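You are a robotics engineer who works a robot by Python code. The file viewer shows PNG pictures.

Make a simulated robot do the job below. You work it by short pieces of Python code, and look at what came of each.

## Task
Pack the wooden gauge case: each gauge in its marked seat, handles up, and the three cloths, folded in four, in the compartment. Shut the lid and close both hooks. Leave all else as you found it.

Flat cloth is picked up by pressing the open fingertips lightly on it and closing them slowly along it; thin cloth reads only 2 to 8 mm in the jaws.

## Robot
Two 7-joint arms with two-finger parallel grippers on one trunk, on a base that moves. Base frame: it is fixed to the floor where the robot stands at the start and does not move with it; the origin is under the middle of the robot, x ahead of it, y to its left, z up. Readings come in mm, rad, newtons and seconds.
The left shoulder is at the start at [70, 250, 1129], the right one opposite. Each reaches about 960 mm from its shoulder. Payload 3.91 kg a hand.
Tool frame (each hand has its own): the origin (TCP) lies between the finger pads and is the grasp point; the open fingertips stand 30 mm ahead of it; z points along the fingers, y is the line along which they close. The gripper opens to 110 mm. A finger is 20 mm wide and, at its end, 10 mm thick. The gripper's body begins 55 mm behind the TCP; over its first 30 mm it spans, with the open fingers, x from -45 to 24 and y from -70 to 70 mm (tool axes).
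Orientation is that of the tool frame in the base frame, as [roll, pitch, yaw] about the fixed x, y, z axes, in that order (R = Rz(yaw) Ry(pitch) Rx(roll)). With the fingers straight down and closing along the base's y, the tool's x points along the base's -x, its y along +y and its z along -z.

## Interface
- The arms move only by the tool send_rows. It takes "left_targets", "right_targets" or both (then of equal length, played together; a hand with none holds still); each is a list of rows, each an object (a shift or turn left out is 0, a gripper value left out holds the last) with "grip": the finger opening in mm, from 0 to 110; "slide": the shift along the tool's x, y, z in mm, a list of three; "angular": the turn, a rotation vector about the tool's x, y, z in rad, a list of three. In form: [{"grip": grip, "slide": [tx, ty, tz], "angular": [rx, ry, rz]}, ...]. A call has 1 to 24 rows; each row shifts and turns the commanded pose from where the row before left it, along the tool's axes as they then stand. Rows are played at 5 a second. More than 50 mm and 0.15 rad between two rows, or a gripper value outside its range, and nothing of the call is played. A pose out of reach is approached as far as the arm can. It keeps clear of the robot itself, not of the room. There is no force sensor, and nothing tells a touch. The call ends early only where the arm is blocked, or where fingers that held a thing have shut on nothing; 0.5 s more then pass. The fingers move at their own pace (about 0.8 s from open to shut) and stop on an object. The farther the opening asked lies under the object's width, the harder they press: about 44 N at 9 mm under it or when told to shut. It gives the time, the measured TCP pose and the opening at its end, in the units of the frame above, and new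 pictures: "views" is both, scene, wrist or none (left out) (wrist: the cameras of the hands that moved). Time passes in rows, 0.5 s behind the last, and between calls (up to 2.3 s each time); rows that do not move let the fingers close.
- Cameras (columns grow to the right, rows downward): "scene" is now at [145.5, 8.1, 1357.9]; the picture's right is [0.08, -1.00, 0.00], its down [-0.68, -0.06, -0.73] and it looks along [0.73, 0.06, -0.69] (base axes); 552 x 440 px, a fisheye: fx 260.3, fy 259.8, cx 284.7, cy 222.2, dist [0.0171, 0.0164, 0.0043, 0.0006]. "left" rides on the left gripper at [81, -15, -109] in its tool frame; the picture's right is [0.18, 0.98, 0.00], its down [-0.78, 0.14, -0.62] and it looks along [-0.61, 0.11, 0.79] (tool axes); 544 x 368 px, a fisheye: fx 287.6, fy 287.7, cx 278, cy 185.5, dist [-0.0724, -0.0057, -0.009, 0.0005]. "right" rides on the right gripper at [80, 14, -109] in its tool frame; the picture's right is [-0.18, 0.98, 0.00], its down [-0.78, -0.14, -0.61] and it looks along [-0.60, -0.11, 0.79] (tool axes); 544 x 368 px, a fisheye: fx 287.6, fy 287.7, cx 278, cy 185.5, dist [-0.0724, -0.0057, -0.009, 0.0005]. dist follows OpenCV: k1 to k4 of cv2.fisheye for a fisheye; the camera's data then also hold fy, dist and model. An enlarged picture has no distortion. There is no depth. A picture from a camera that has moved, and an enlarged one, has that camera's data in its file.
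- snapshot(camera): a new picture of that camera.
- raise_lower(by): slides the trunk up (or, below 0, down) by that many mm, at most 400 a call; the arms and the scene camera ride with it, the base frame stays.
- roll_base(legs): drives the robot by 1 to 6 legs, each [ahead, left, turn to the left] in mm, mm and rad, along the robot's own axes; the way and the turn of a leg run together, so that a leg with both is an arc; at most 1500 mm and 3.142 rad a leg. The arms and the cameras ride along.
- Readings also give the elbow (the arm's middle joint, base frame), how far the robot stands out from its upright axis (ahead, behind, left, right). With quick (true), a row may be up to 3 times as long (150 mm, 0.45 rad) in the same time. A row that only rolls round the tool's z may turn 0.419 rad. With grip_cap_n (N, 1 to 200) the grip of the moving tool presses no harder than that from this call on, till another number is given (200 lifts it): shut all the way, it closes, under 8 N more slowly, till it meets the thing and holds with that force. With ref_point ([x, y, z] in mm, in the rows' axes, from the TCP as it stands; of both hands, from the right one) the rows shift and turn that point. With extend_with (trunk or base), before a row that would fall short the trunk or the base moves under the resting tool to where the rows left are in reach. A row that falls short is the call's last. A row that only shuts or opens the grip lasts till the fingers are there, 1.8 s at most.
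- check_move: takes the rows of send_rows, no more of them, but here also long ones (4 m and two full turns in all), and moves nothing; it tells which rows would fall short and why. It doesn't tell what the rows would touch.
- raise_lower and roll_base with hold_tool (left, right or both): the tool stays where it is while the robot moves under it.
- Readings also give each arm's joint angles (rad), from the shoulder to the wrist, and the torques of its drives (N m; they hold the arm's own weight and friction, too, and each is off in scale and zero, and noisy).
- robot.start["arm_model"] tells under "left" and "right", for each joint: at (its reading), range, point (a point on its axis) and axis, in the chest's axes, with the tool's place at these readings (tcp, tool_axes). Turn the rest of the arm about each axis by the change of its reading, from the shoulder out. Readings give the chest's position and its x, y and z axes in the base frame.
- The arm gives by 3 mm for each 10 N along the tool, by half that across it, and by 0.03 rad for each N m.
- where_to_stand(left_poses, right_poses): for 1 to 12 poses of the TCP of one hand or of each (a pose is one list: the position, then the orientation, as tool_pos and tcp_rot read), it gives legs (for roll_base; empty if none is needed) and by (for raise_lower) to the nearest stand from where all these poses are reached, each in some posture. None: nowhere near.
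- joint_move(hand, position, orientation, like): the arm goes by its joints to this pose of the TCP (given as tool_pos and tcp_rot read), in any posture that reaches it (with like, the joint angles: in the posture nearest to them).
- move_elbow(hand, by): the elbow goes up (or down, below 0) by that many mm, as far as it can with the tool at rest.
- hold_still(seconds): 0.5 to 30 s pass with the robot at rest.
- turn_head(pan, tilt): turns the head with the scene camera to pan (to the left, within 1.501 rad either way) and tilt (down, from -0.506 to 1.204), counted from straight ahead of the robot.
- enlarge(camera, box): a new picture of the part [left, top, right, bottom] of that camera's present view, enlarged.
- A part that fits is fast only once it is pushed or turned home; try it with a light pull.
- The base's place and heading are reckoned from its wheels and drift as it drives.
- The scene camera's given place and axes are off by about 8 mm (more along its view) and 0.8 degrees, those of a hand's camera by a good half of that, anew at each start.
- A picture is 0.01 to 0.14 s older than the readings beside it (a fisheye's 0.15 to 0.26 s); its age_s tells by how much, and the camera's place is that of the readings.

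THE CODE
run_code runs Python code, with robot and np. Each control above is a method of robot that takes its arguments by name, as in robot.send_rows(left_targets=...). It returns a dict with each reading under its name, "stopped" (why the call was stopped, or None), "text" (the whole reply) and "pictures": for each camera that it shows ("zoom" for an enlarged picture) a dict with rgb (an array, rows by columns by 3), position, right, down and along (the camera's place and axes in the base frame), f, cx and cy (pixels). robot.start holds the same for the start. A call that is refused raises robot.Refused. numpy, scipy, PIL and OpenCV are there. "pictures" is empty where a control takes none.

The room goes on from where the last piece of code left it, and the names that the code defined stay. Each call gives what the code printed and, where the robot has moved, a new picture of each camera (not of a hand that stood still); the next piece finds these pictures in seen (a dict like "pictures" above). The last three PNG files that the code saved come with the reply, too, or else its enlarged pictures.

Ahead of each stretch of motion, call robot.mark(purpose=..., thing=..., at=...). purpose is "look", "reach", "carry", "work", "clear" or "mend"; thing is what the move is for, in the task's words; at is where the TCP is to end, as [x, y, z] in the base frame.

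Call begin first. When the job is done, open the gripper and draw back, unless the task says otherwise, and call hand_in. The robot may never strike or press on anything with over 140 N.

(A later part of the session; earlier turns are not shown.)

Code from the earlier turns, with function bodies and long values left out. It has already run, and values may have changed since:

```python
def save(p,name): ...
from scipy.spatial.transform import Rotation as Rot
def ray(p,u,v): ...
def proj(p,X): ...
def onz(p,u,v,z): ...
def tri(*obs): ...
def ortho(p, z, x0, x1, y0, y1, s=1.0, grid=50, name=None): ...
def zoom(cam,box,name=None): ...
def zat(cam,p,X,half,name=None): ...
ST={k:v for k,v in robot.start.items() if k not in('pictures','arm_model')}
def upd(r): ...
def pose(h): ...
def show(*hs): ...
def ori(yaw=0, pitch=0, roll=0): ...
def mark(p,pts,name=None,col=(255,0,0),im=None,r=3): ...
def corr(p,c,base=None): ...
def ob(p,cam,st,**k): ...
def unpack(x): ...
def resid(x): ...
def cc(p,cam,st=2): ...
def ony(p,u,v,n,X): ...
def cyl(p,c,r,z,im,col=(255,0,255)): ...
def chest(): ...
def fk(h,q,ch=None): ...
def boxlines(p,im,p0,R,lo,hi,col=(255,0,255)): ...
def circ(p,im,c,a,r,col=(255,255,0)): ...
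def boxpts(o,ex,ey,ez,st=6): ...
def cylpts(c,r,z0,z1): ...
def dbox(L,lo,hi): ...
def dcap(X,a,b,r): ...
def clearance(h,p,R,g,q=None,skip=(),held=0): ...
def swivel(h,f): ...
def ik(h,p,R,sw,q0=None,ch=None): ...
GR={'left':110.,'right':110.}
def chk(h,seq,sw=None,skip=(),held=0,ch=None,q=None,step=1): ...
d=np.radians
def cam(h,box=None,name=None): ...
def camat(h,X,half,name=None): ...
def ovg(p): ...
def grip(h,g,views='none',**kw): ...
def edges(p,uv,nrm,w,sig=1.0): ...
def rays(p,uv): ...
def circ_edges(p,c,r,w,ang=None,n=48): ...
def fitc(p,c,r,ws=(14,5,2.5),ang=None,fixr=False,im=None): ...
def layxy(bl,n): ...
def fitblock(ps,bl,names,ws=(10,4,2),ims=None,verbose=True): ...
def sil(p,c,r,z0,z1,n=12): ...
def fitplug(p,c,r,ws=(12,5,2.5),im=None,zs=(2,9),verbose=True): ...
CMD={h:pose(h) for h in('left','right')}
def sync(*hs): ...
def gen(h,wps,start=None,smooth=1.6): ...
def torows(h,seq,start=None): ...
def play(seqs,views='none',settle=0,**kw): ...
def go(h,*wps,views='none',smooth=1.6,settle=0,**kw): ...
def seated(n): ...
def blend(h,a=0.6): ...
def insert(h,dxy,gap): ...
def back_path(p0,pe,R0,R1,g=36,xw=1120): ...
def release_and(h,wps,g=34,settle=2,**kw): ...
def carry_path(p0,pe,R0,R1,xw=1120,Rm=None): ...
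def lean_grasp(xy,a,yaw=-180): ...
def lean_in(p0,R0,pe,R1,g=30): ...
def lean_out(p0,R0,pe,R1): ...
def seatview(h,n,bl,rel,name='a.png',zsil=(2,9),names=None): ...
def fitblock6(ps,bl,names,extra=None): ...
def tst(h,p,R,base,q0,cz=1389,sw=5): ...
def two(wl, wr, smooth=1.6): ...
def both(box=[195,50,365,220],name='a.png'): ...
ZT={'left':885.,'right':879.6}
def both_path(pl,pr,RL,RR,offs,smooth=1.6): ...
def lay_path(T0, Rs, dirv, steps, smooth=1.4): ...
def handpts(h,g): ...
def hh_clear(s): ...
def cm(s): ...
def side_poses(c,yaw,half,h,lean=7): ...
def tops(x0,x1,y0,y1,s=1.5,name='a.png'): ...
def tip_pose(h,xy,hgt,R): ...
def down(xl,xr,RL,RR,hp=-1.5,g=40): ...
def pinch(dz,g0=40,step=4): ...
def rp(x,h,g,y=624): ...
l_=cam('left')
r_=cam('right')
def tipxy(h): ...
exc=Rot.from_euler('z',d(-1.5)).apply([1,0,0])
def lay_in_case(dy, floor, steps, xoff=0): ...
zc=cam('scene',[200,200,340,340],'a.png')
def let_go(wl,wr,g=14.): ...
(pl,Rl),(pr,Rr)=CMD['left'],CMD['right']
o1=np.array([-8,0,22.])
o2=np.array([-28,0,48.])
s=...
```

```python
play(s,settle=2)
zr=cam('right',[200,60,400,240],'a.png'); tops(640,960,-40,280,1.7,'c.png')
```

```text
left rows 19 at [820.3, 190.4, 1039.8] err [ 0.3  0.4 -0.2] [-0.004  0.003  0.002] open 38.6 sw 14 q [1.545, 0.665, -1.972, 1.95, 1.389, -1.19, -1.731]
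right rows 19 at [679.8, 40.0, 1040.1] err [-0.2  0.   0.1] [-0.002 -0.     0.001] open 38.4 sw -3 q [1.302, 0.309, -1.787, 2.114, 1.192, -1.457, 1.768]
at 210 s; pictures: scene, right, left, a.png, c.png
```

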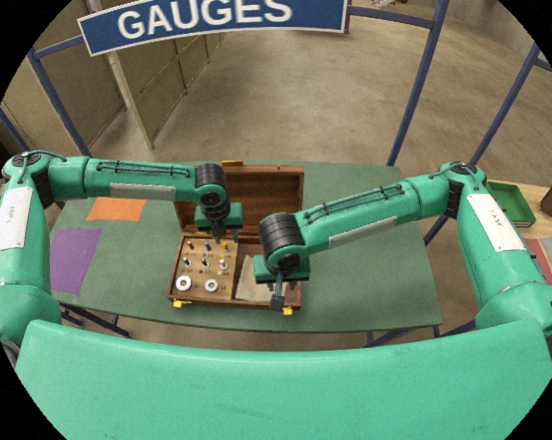

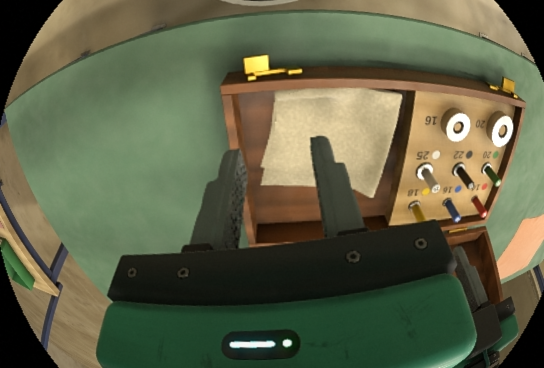

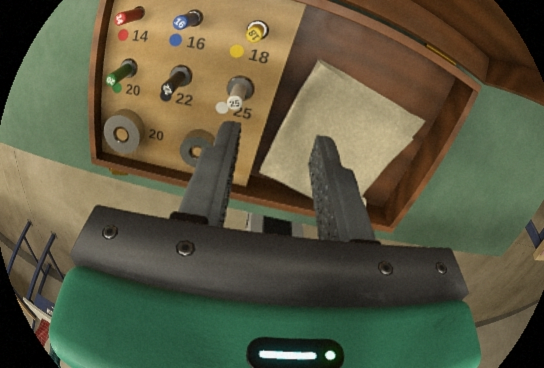

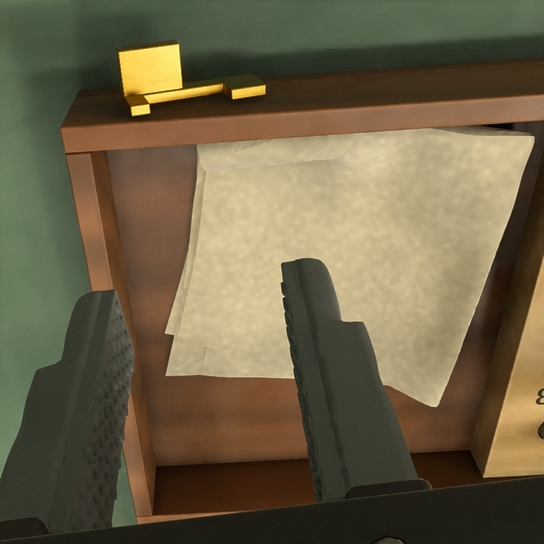

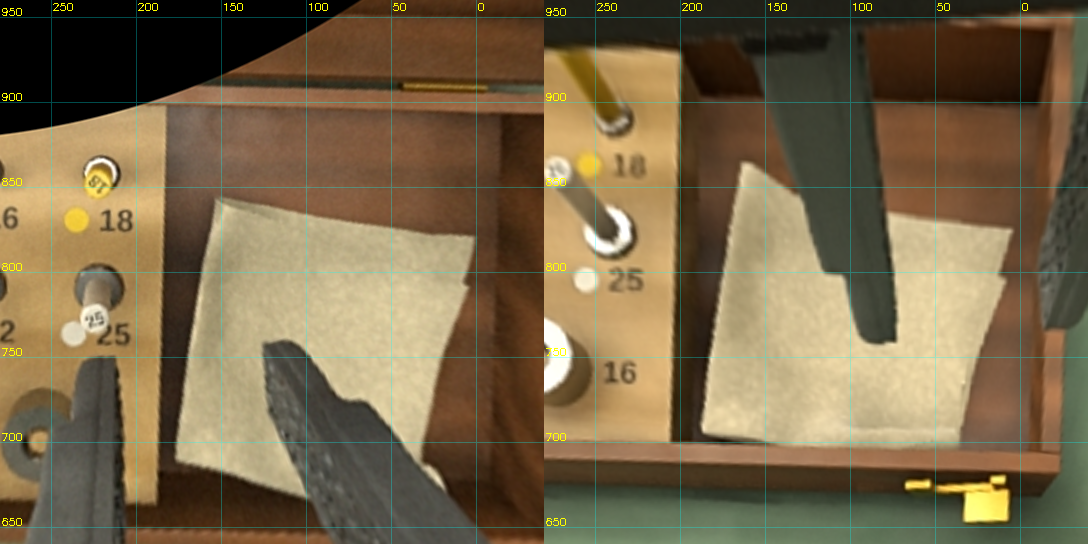

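```python
a=cam('left',[325,145,415,235],'a.png'); b=cam('left',[350,85,440,175],'b.png'); c=cam('right',[240,75,330,205],'c.png')
```

```text
at 210 s; pictures: a.png, b.png, c.png
```

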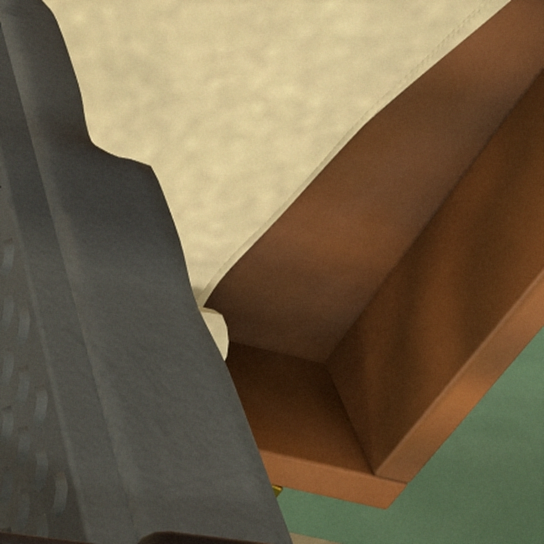

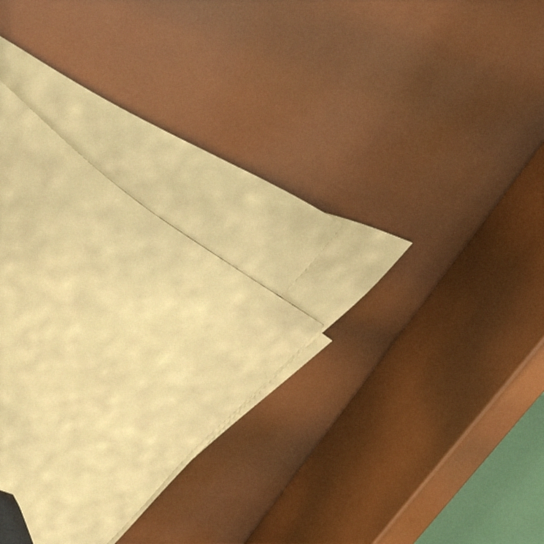

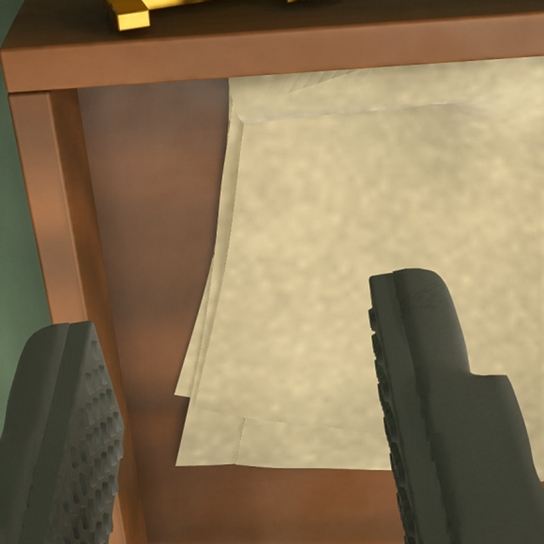

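```python
robot.mark(purpose='reach',thing='purple cloth',at=[688,936,880])
r=upd(robot.roll_base(legs=[[0,865,0]])); print(ST['robot x, y, heading']); upd(robot.hold_still(seconds=0.5)); sync(); show()
ZP={'left':850.,'right':843.5}
tops(620,1000,750,1130,1.45,'a.png')
zc=cam('scene',[180,170,370,360]); ortho(zc,849,620,1000,750,1130,1.45,50,'b.png');
```

```text
[316.2, 911.8, -0.0]
left [817.0, 1069.6, 1039.9] [3.138, 0.003, 0.09] open 38.6 elbow [709.0, 1397.1, 1372.0] q [1.545, 0.665, -1.972, 1.95, 1.389, -1.19, -1.73]
right [676.6, 919.0, 1040.1] [-3.14, 0.0, -3.051] open 38.4 elbow [757.1, 562.1, 1282.0] q [1.302, 0.309, -1.787, 2.114, 1.192, -1.457, 1.766]
at 215 s; pictures: scene, right, left, a.png, b.png
```

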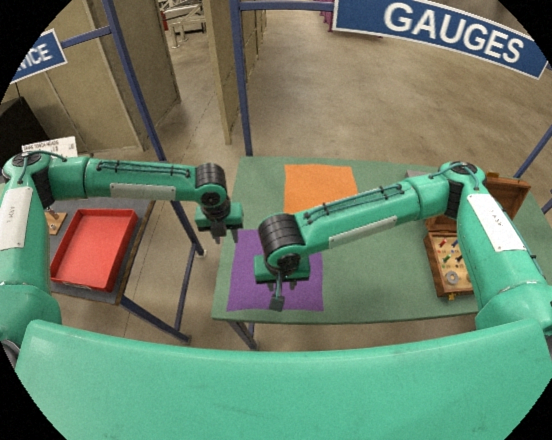

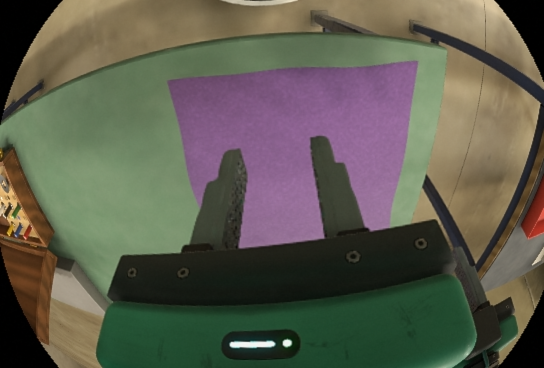

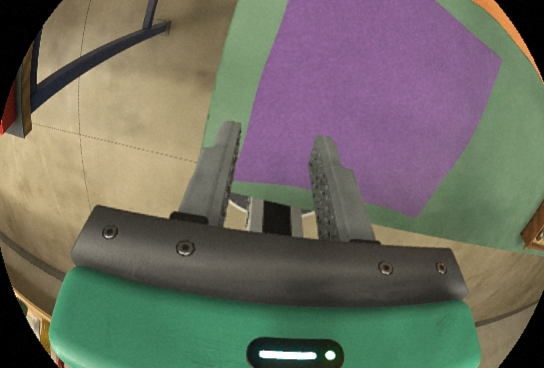

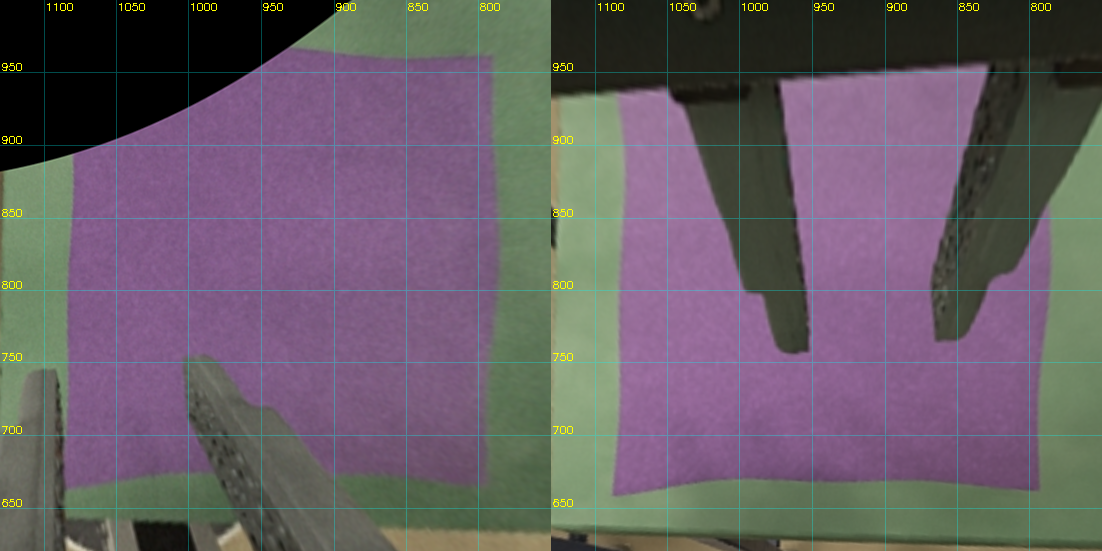

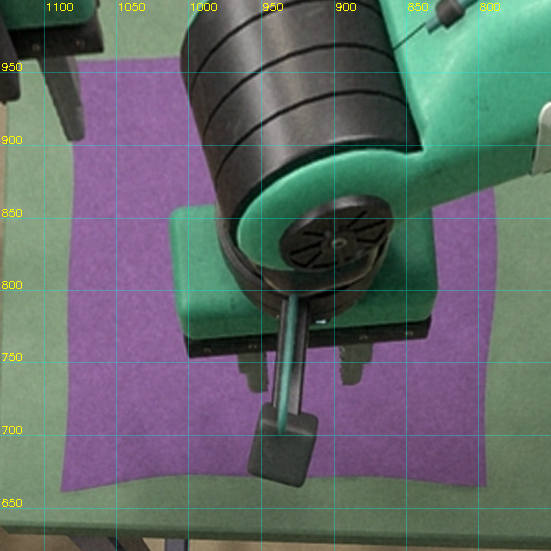

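```python
ya=-0.3; RL=ori(d(-180+ya)); RRr=ori(d(ya))
xl=[947,939.5]; xr=[688,942.5]
def approach(xl,xr,RL,RR,hp=-2.3,g=40,pre=None):
    wl=[(tip_pose('left',xl,45,RL),RL,g),(tip_pose('left',xl,9,RL),RL,g,0.45),(tip_pose('left',xl,hp,RL),RL,g,0.1)]
    wr=[(tip_pose('right',xr,45,RR),RR,g),(tip_pose('right',xr,9,RR),RR,g,0.45),(tip_pose('right',xr,hp,RR),RR,g,0.1)]
    return two(wl,wr)
s=approach(xl,xr,RL,RRr); print(hh_clear(s)); cm(s); play(s,settle=1)
```

```text
[70, 86, 106, 121, 140, 153, 155, 155, 155, 155, 155]
every row is in reach
left rows 12 at [947.0, 938.7, 885.3] err [ 0.  -0.8  2.6] [-0.     0.     0.002] open 38.4 sw 11 q [1.253, 0.15, -1.934, 1.096, 1.452, -1.068, -2.112]
right rows 12 at [687.7, 942.4, 879.8] err [-0.3 -0.1  2.5] [-0.004 -0.005 -0.   ] open 38.6 sw -6 q [1.068, 0.22, -1.923, 1.777, 0.958, -1.274, 1.752]
at 218 s; pictures: scene, right, left
```

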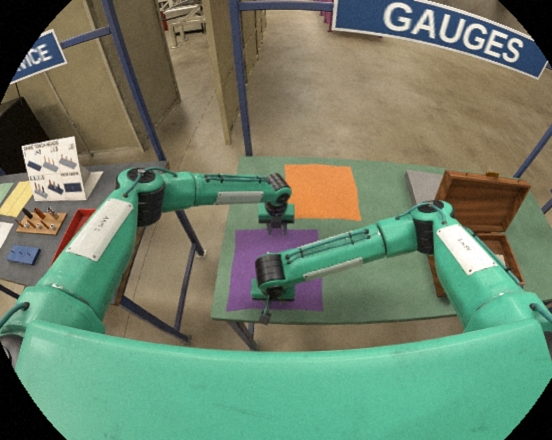

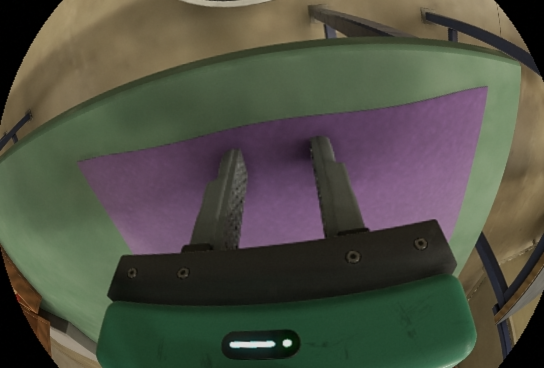

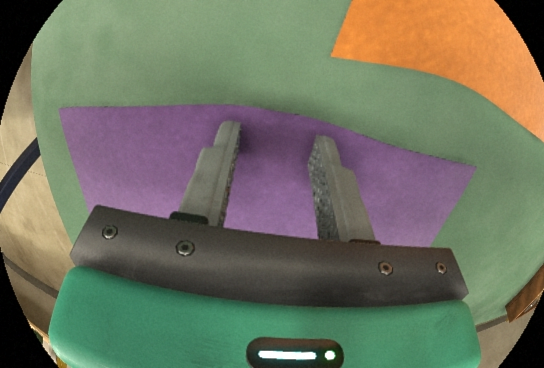

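```python
robot.mark(purpose='work',thing='purple cloth',at=[688,942,880])
def pinch(dz={'left':0,'right':0},g0=40,step=5):
    s={}; gs=list(np.arange(g0-step,11,-step))+[0]
    for h in dz:
        p,R=CMD[h]; s[h]=[(p+[0,0,dz[h]-0.03*i],R,g) for i,g in enumerate(gs)]
    return play(s,settle=2)
pinch()
a,b=both([60,40,500,230])
for h,p_ in(('left',cam('left')),('right',cam('right'))): print(h,pose(h)[0])
tops(620,1000,750,1130,1.45,'b.png')
```

```text
left rows 8 at [947.5, 938.0, 885.2] err [ 0.5 -1.5  2.6] [-0.004  0.002 -0.005] open 1.9 sw 11 q [1.251, 0.148, -1.929, 1.091, 1.456, -1.07, -2.126]
right rows 8 at [687.9, 942.8, 879.7] err [-0.1  0.3  2.5] [ 0.002 -0.     0.006] open 1.9 sw -6 q [1.068, 0.222, -1.922, 1.777, 0.965, -1.269, 1.742]
left [947.5 938.  885.2]
right [687.9 942.8 879.7]
at 221 s; pictures: scene, right, left, a.png, b.png
```

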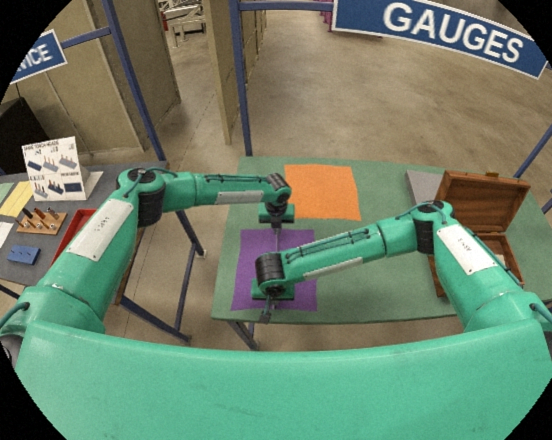

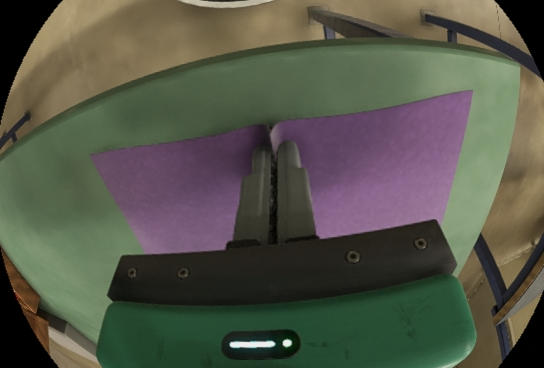

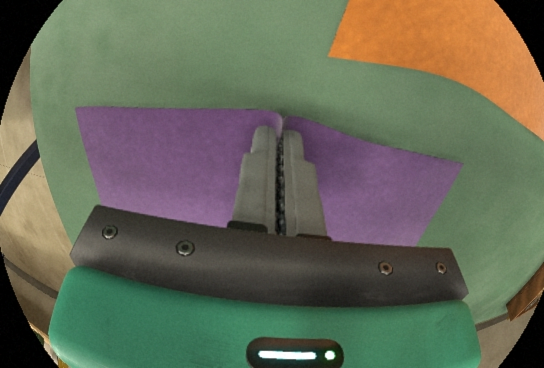

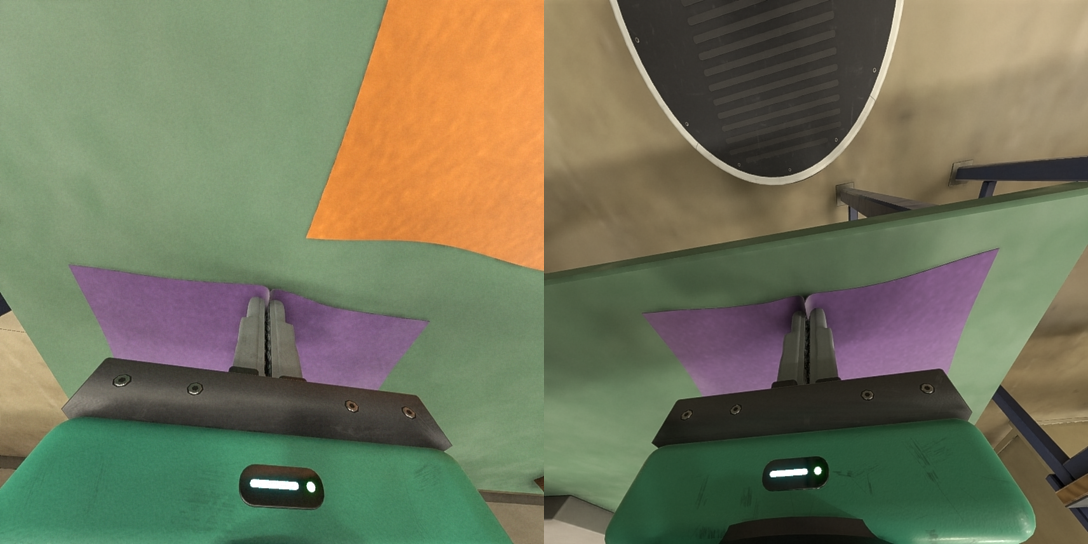

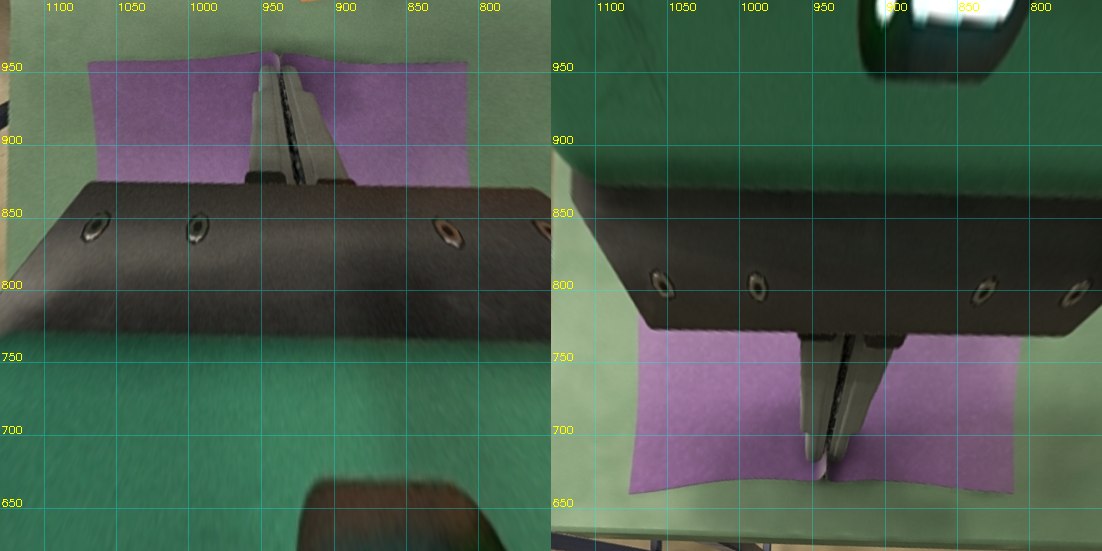

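```python
T0={h:np.r_[CMD[h][0][:2],ZT[h]] for h in CMD}; Rs={h:CMD[h][1] for h in CMD}
ey=Rot.from_euler('z',d(ya)).apply([0,1,0])
s=lay_path(T0,Rs,-ey,[(-5,90,0,0.5),(-45,155,0,0.45),(-44,150,0,0.08),(-28,125,0,0.4),(50,62,12,0.45),(120,10,25,0.4)])
print(len(s['left'])); cm(s); play(s,settle=1)
both([100,30,440,230])
```

```text
22
left hand would fall short: row 21, 22 (row 21: the arm would meet the robot's body; short by 15.0 mm and 0.035 rad; the last pose is in reach with the trunk moved by -100.0 mm; with extend_with the robot looks for a place from which the rows are in reach)
left rows 23 at [946.1, 823.1, 905.0] err [-0.2 16.3 12.8] [-0.049  0.002  0.003] open 1.9 sw 14 q [1.197, -0.368, -2.037, 0.492, 1.45, -1.426, -2.159]
right rows 23 at [687.0, 815.6, 891.2] err [-0.3  5.8  4.4] [-0.017  0.     0.004] open 1.9 sw 3 q [1.019, 0.749, -1.901, 2.019, 0.883, -0.757, 1.477]
at 226 s; pictures: scene, right, left, a.png
```

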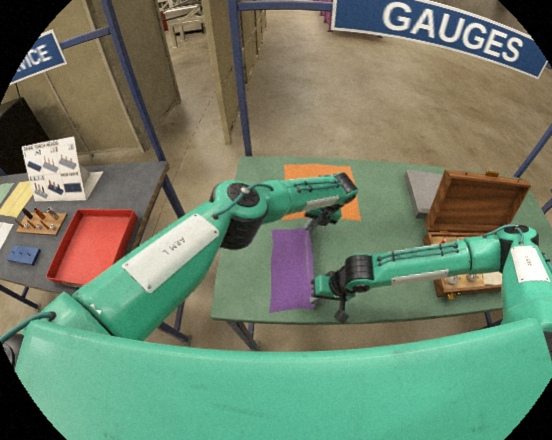

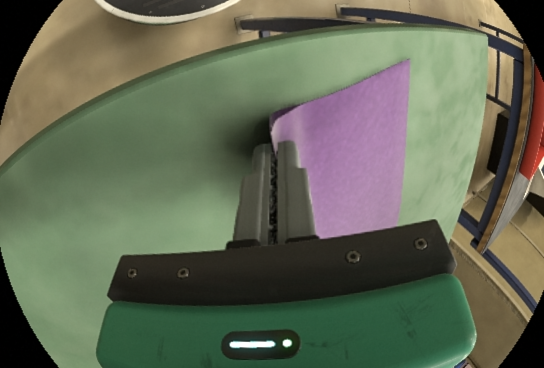

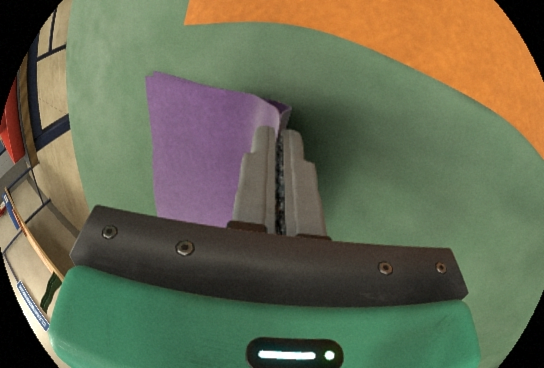

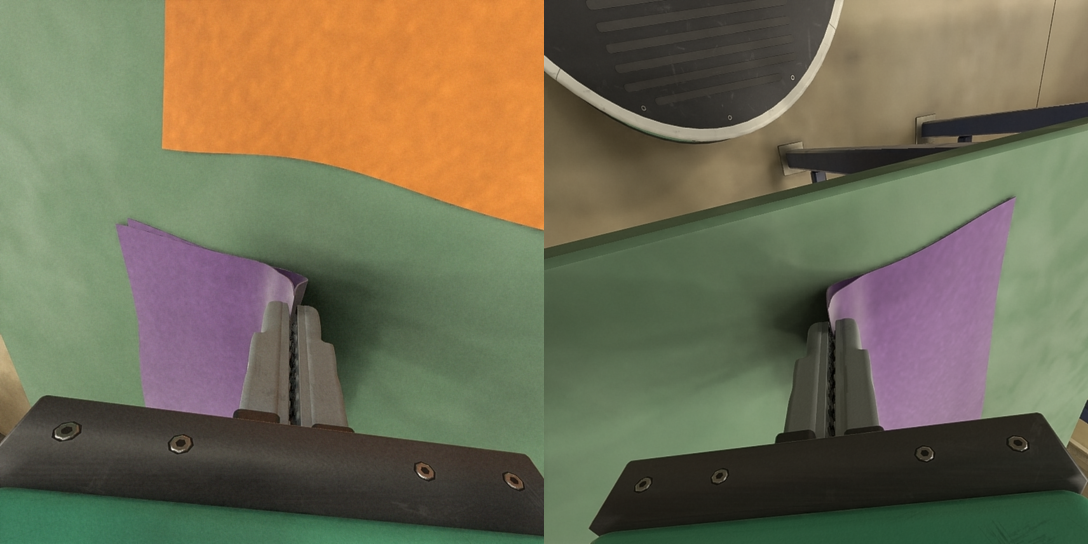

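```python
print(ST['text'][:600]); sync()
def ok(s):
    n=max(len(x) for x in s.values())
    t=robot.check_move(**{h+'_targets':torows(h,s[h]+[s[h][-1]]*(n-len(s[h])))[:24] for h in s})['text']
    if 'every row is in reach' not in t: print(t); return False
    return True
s=lay_path(T0,Rs,-ey,[(135,9,12,0.25)],1.0)
if ok(s): play(s,settle=2); both([100,30,440,230])
```

```text
t: 226.1
left_tool_pos: [946.1, 823.1, 905.0]
left_tcp_rot: [-2.754, 0.002, -0.002]
left_opening: 1.9
left_joint angles: [1.197, -0.368, -2.037, 0.492, 1.45, -1.426, -2.159]
left_joint torques: [21.25, -6.85, 3.32, -0.36, -0.5, -0.47, 0.16]
left_elbow: [722.1, 1004.3, 1246.0]
left hand out of reach, approached as far as the arm can: row 21 (row 21: the arm would meet the robot's body; short by 15.0 mm and 0.035 rad)
right_tool_pos: [687.0, 815.6, 891.2]
right_tcp_rot: [2.722, 0.0, 3.14]
right_opening: 1.9
right_joint angles: [1.019, 0.749, -1.901, 2.019, 0.883, -0.757, 1.477]
right_joint torqu
left rows 9 at [945.6, 798.4, 894.0] err [-0.7  0.1  0.7] [ 0.002 -0.     0.   ] open 1.9 sw 9 q [1.185, -0.33, -1.962, 0.541, 1.464, -1.297, -2.164]
right rows 9 at [687.1, 801.3, 888.1] err [-0.2  0.   0.2] [ 0.002  0.002 -0.003] open 1.9 sw 2 q [1.052, 0.691, -1.918, 2.025, 0.866, -0.988, 1.557]
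at 228 s; pictures: scene, right, left, a.png
```

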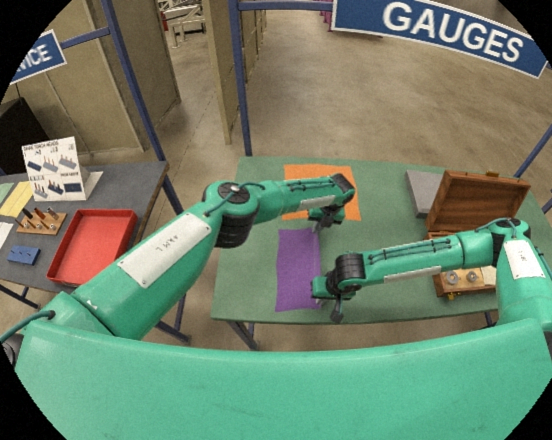

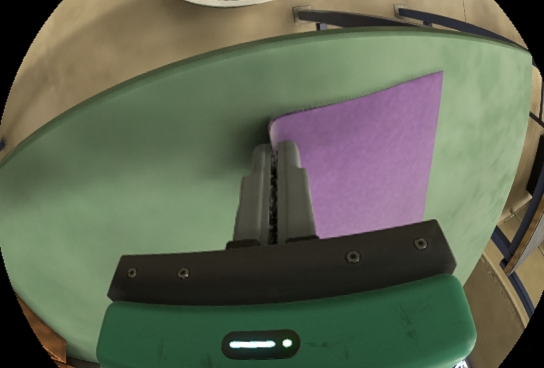

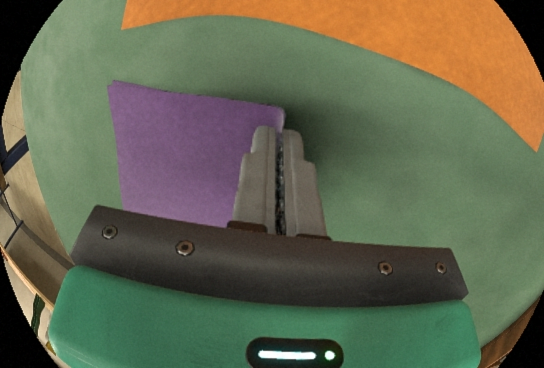

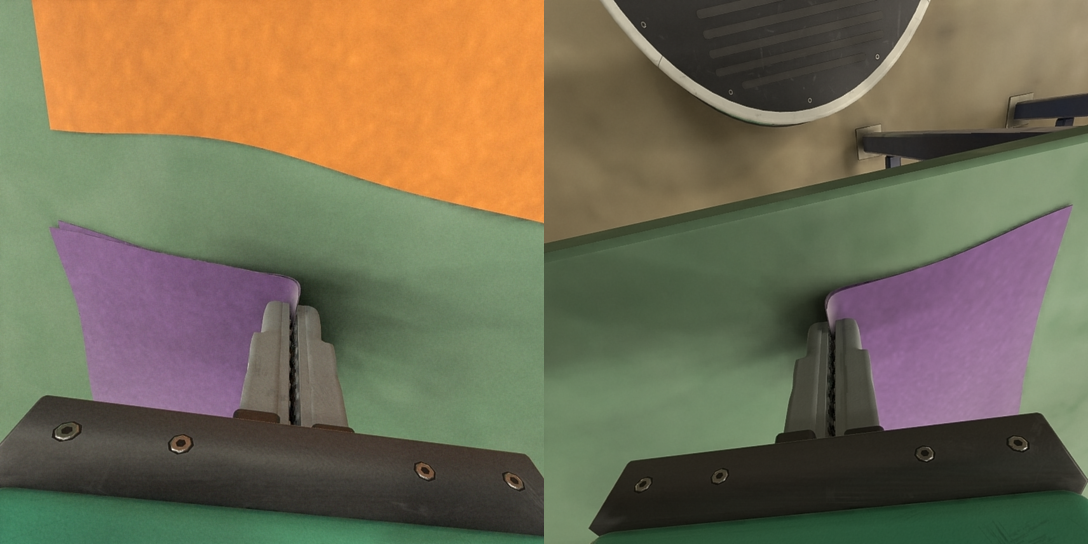

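```python
robot.mark(purpose='reach',thing='purple cloth',at=[812,856,885])
(pl,Rl),(pr,Rr)=CMD['left'],CMD['right']
RL2=ori(d(-90),d(0)); RR2=ori(d(90),d(8))
s=let_go([(pl+[0,-12,22],RL*Rot.identity() if False else Rot.from_euler('x',d(8))*RL,16,0.4),([925,850,960],ori(d(-150)),30),(tip_pose('left',[817,908],55,RL2),RL2,40)],
         [(pr+[0,-12,22],Rr,16,0.4),([715,775,960],ori(d(35),d(3)),30),(tip_pose('right',[809,803],55,RR2),RR2,40)],16.)
print(hh_clear(s))
if ok(s):
    play(s,settle=3); tops(630,1000,730,1000,2.0)
    zc=cam('scene',[235,200,365,330]); ortho(zc,850,630,1000,730,1000,2,50,'b.png')
```

```text
[155, 156, 155, 149, 141, 136, 132, 119, 96, 74, 55, 40, 30, 26, 26, 28]
left rows 19 at [816.8, 908.5, 939.4] err [-0.2  0.5 -0.6] [-0.    -0.004 -0.005] open 38.8 sw 8 q [1.321, 0.244, -1.948, 1.621, 1.274, -1.157, -0.091]
right rows 19 at [809.0, 798.2, 934.2] err [ 0.  -0.6 -0.1] [ 0.003 -0.002 -0.   ] open 39.8 sw 21 q [1.438, 0.541, -2.14, 1.812, 1.292, -0.852, -0.188]
at 233 s; pictures: scene, right, left, a.png, b.png
```

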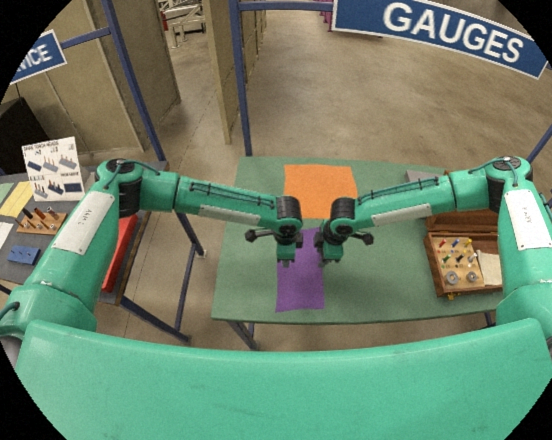

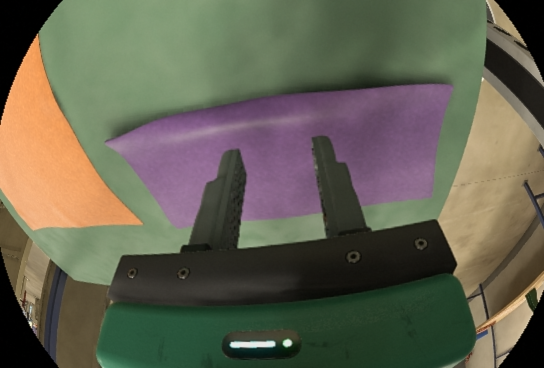

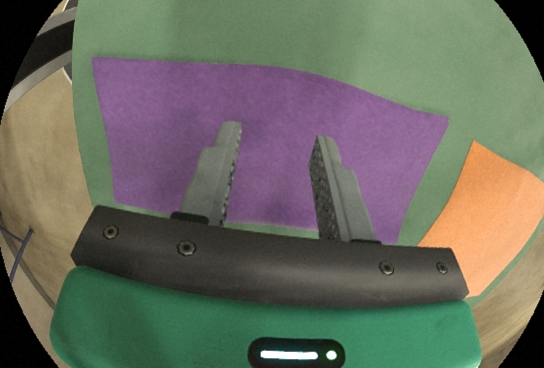

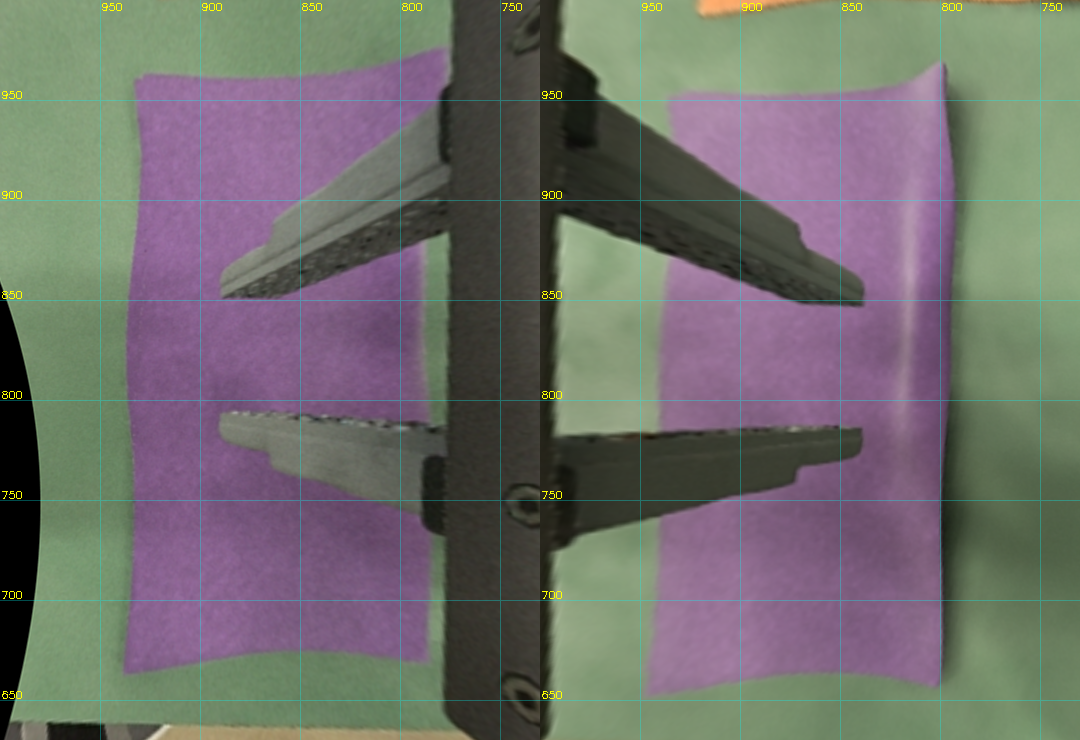

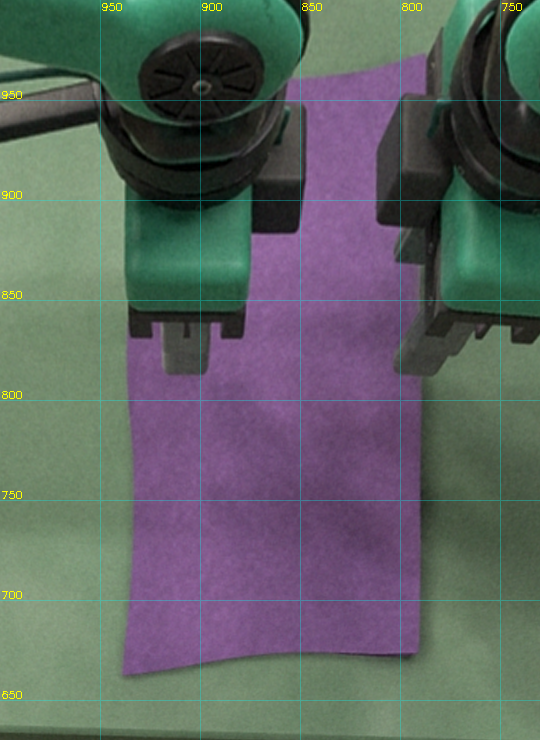

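```python
blend('left');blend('right')
xl=[815,907]; xr=[806,810]; RR2=ori(d(90),d(8))
s=two([(tip_pose('left',xl,20,RL2),RL2,40,0.6),(tip_pose('left',xl,7,RL2),RL2,40,0.3),(tip_pose('left',xl,-2.8,RL2),RL2,40,0.1)],[(tip_pose('right',xr,20,RR2),RR2,40,0.6),(tip_pose('right',xr,7,RR2),RR2,40,0.3),(tip_pose('right',xr,-1.2,RR2),RR2,40,0.1)],1.0)
print(hh_clear(s))
if ok(s):
    play(s,settle=0)
    robot.mark(purpose='work',thing='purple cloth',at=[812,858,885])
    pinch(step=4); both(); zc=cam('scene',[255,210,355,330],'b.png')
```

```text
[26, 21, 20, 20, 20, 20]
left rows 6 at [814.9, 906.6, 884.9] err [-0.1 -0.4  2.7] [ 0.002 -0.002  0.   ] open 38.8 sw 9 q [1.244, 0.204, -1.99, 1.513, 1.234, -1.091, -0.11]
right rows 6 at [805.7, 805.6, 880.2] err [-0.3 -0.2  2.1] [ 0.003 -0.002 -0.   ] open 39.8 sw 20 q [1.335, 0.49, -2.147, 1.707, 1.234, -0.801, -0.187]
left rows 10 at [815.5, 906.5, 884.9] err [ 0.5 -0.5  2.9] [-0.002 -0.004 -0.002] open 3.6 sw 8 q [1.243, 0.206, -1.986, 1.513, 1.232, -1.089, -0.113]
right rows 10 at [805.8, 806.7, 880.1] err [-0.2  0.9  2.2] [ 0.001  0.    -0.003] open 1.9 sw 20 q [1.333, 0.487, -2.143, 1.705, 1.234, -0.805, -0.183]
at 248 s; pictures: scene, right, left, a.png, b.png
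```

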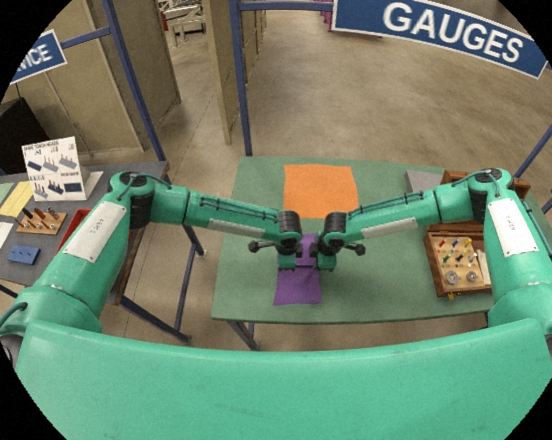

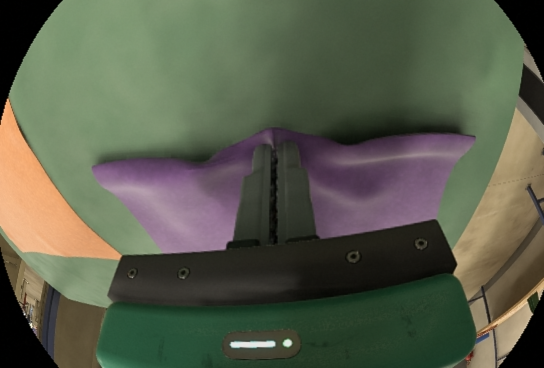

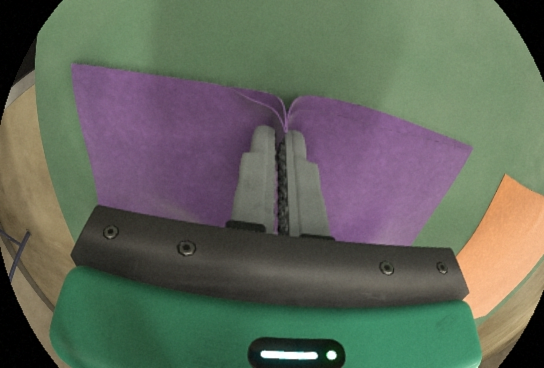

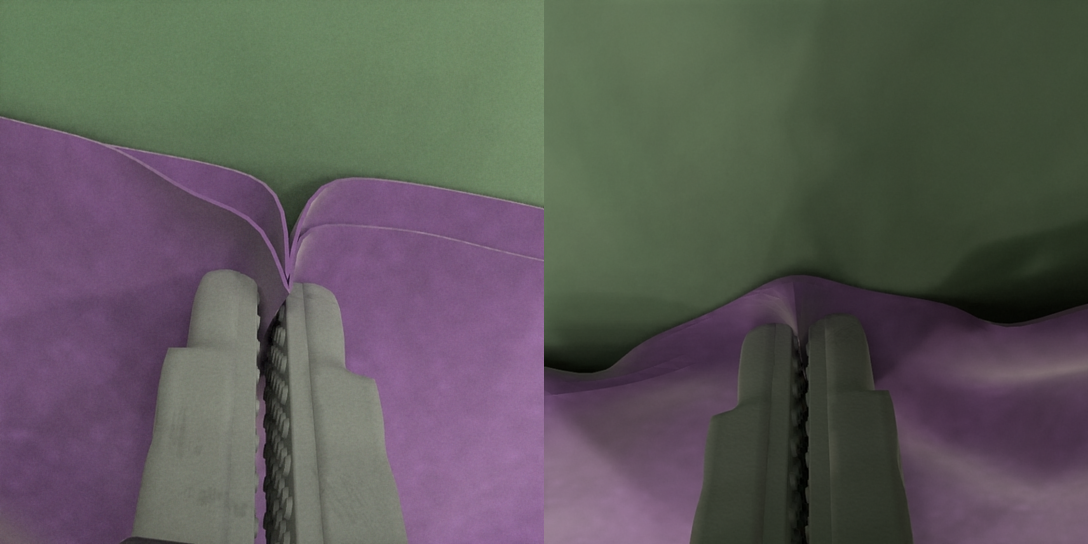

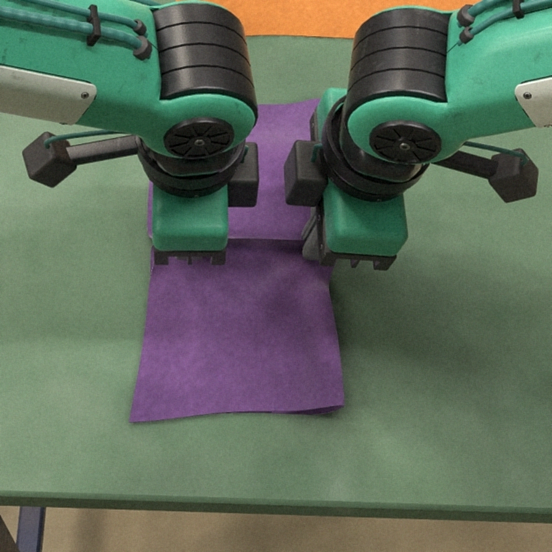

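```python
robot.mark(purpose='carry',thing='purple cloth',at=[740,100,905])
T0={h:np.r_[CMD[h][0][:2],ZT[h]] for h in CMD}; Rs={h:CMD[h][1] for h in CMD}
s=lay_path(T0,Rs,np.array([-1.,0,0]),[(0,80,0,0.4),(-10,222,0,0.55)])
if ok(s): play(s,settle=4); both([170,20,390,220]); zc=cam('scene',[255,180,365,300],'b.png')
```

```text
left rows 16 at [825.6, 907.5, 1107.6] err [0.6 0.5 0.6] [-0.005 -0.002 -0.003] open 3.6 sw 8 q [1.566, 0.307, -1.796, 1.792, 1.51, -1.344, -0.084]
right rows 16 at [815.7, 805.8, 1102.2] err [-0.3 -0.   0.6] [ 0.     0.002 -0.007] open 1.9 sw 17 q [1.712, 0.62, -2.007, 1.998, 1.559, -1.065, -0.215]
at 252 s; pictures: scene, right, left, a.png, b.png
```

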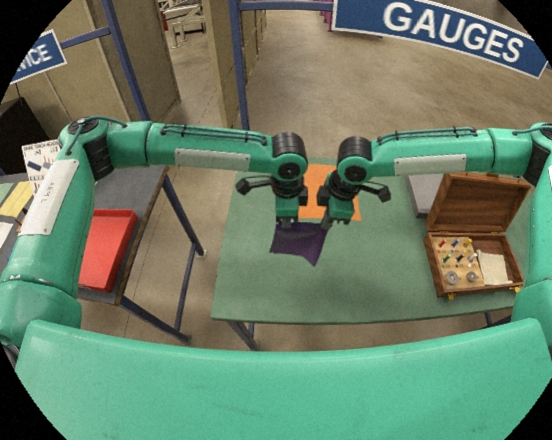

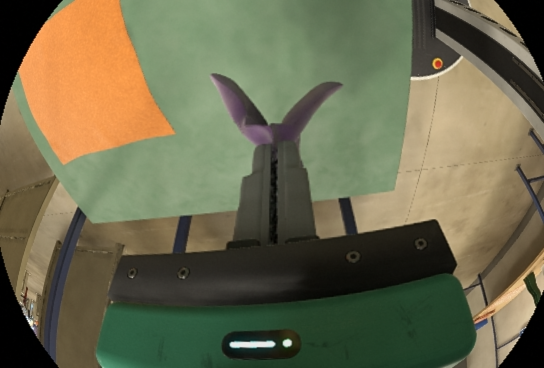

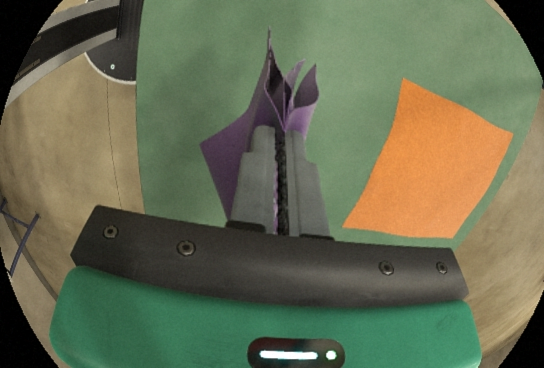

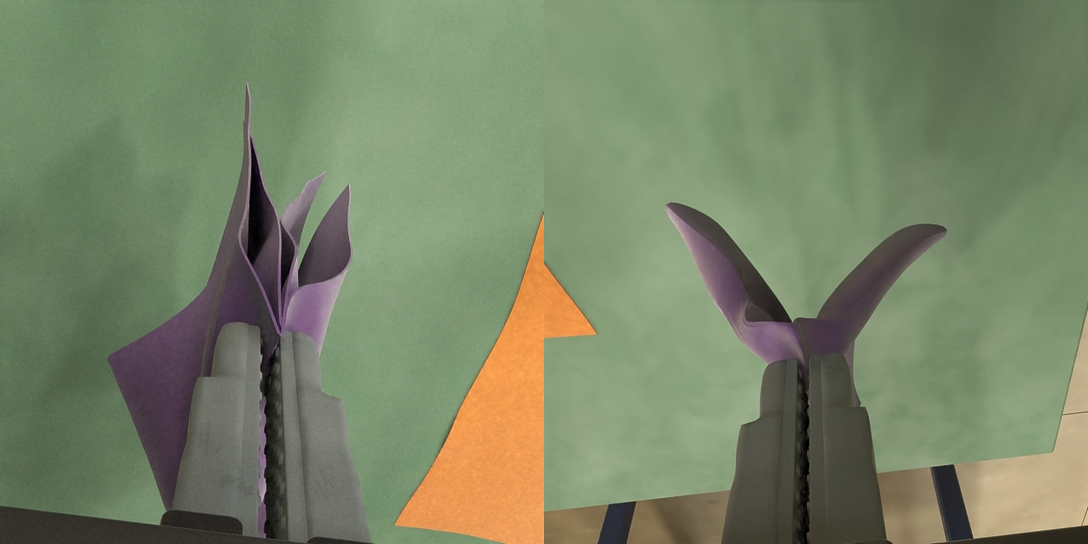

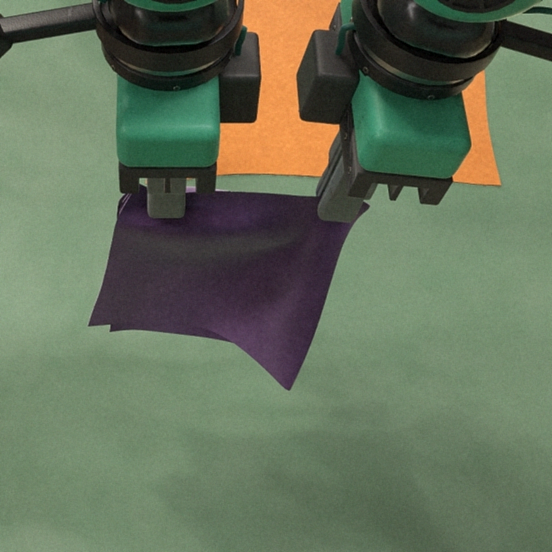

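```python
r=upd(robot.roll_base(legs=[[0,-760,0]])); print(ST['robot x, y, heading']); upd(robot.hold_still(seconds=0.5)); sync(); show()
zc=cam('scene',[210,170,390,350],'a.png')
ZP={'left':859.,'right':854.}; tops(640,960,-40,280,1.7,'c.png')
```

```text
[318.2, 131.9, -0.012]
left [829.7, 118.4, 1107.3] [3.142, 0.0, 1.555] open 3.6 elbow [779.9, 477.9, 1381.9] q [1.566, 0.304, -1.798, 1.791, 1.511, -1.349, -0.082]
right [819.0, 17.5, 1102.0] [3.14, 0.14, -1.588] open 1.9 elbow [718.1, -340.0, 1427.1] q [1.712, 0.62, -2.007, 1.997, 1.559, -1.065, -0.215]
at 257 s; pictures: scene, right, left, a.png, c.png
```

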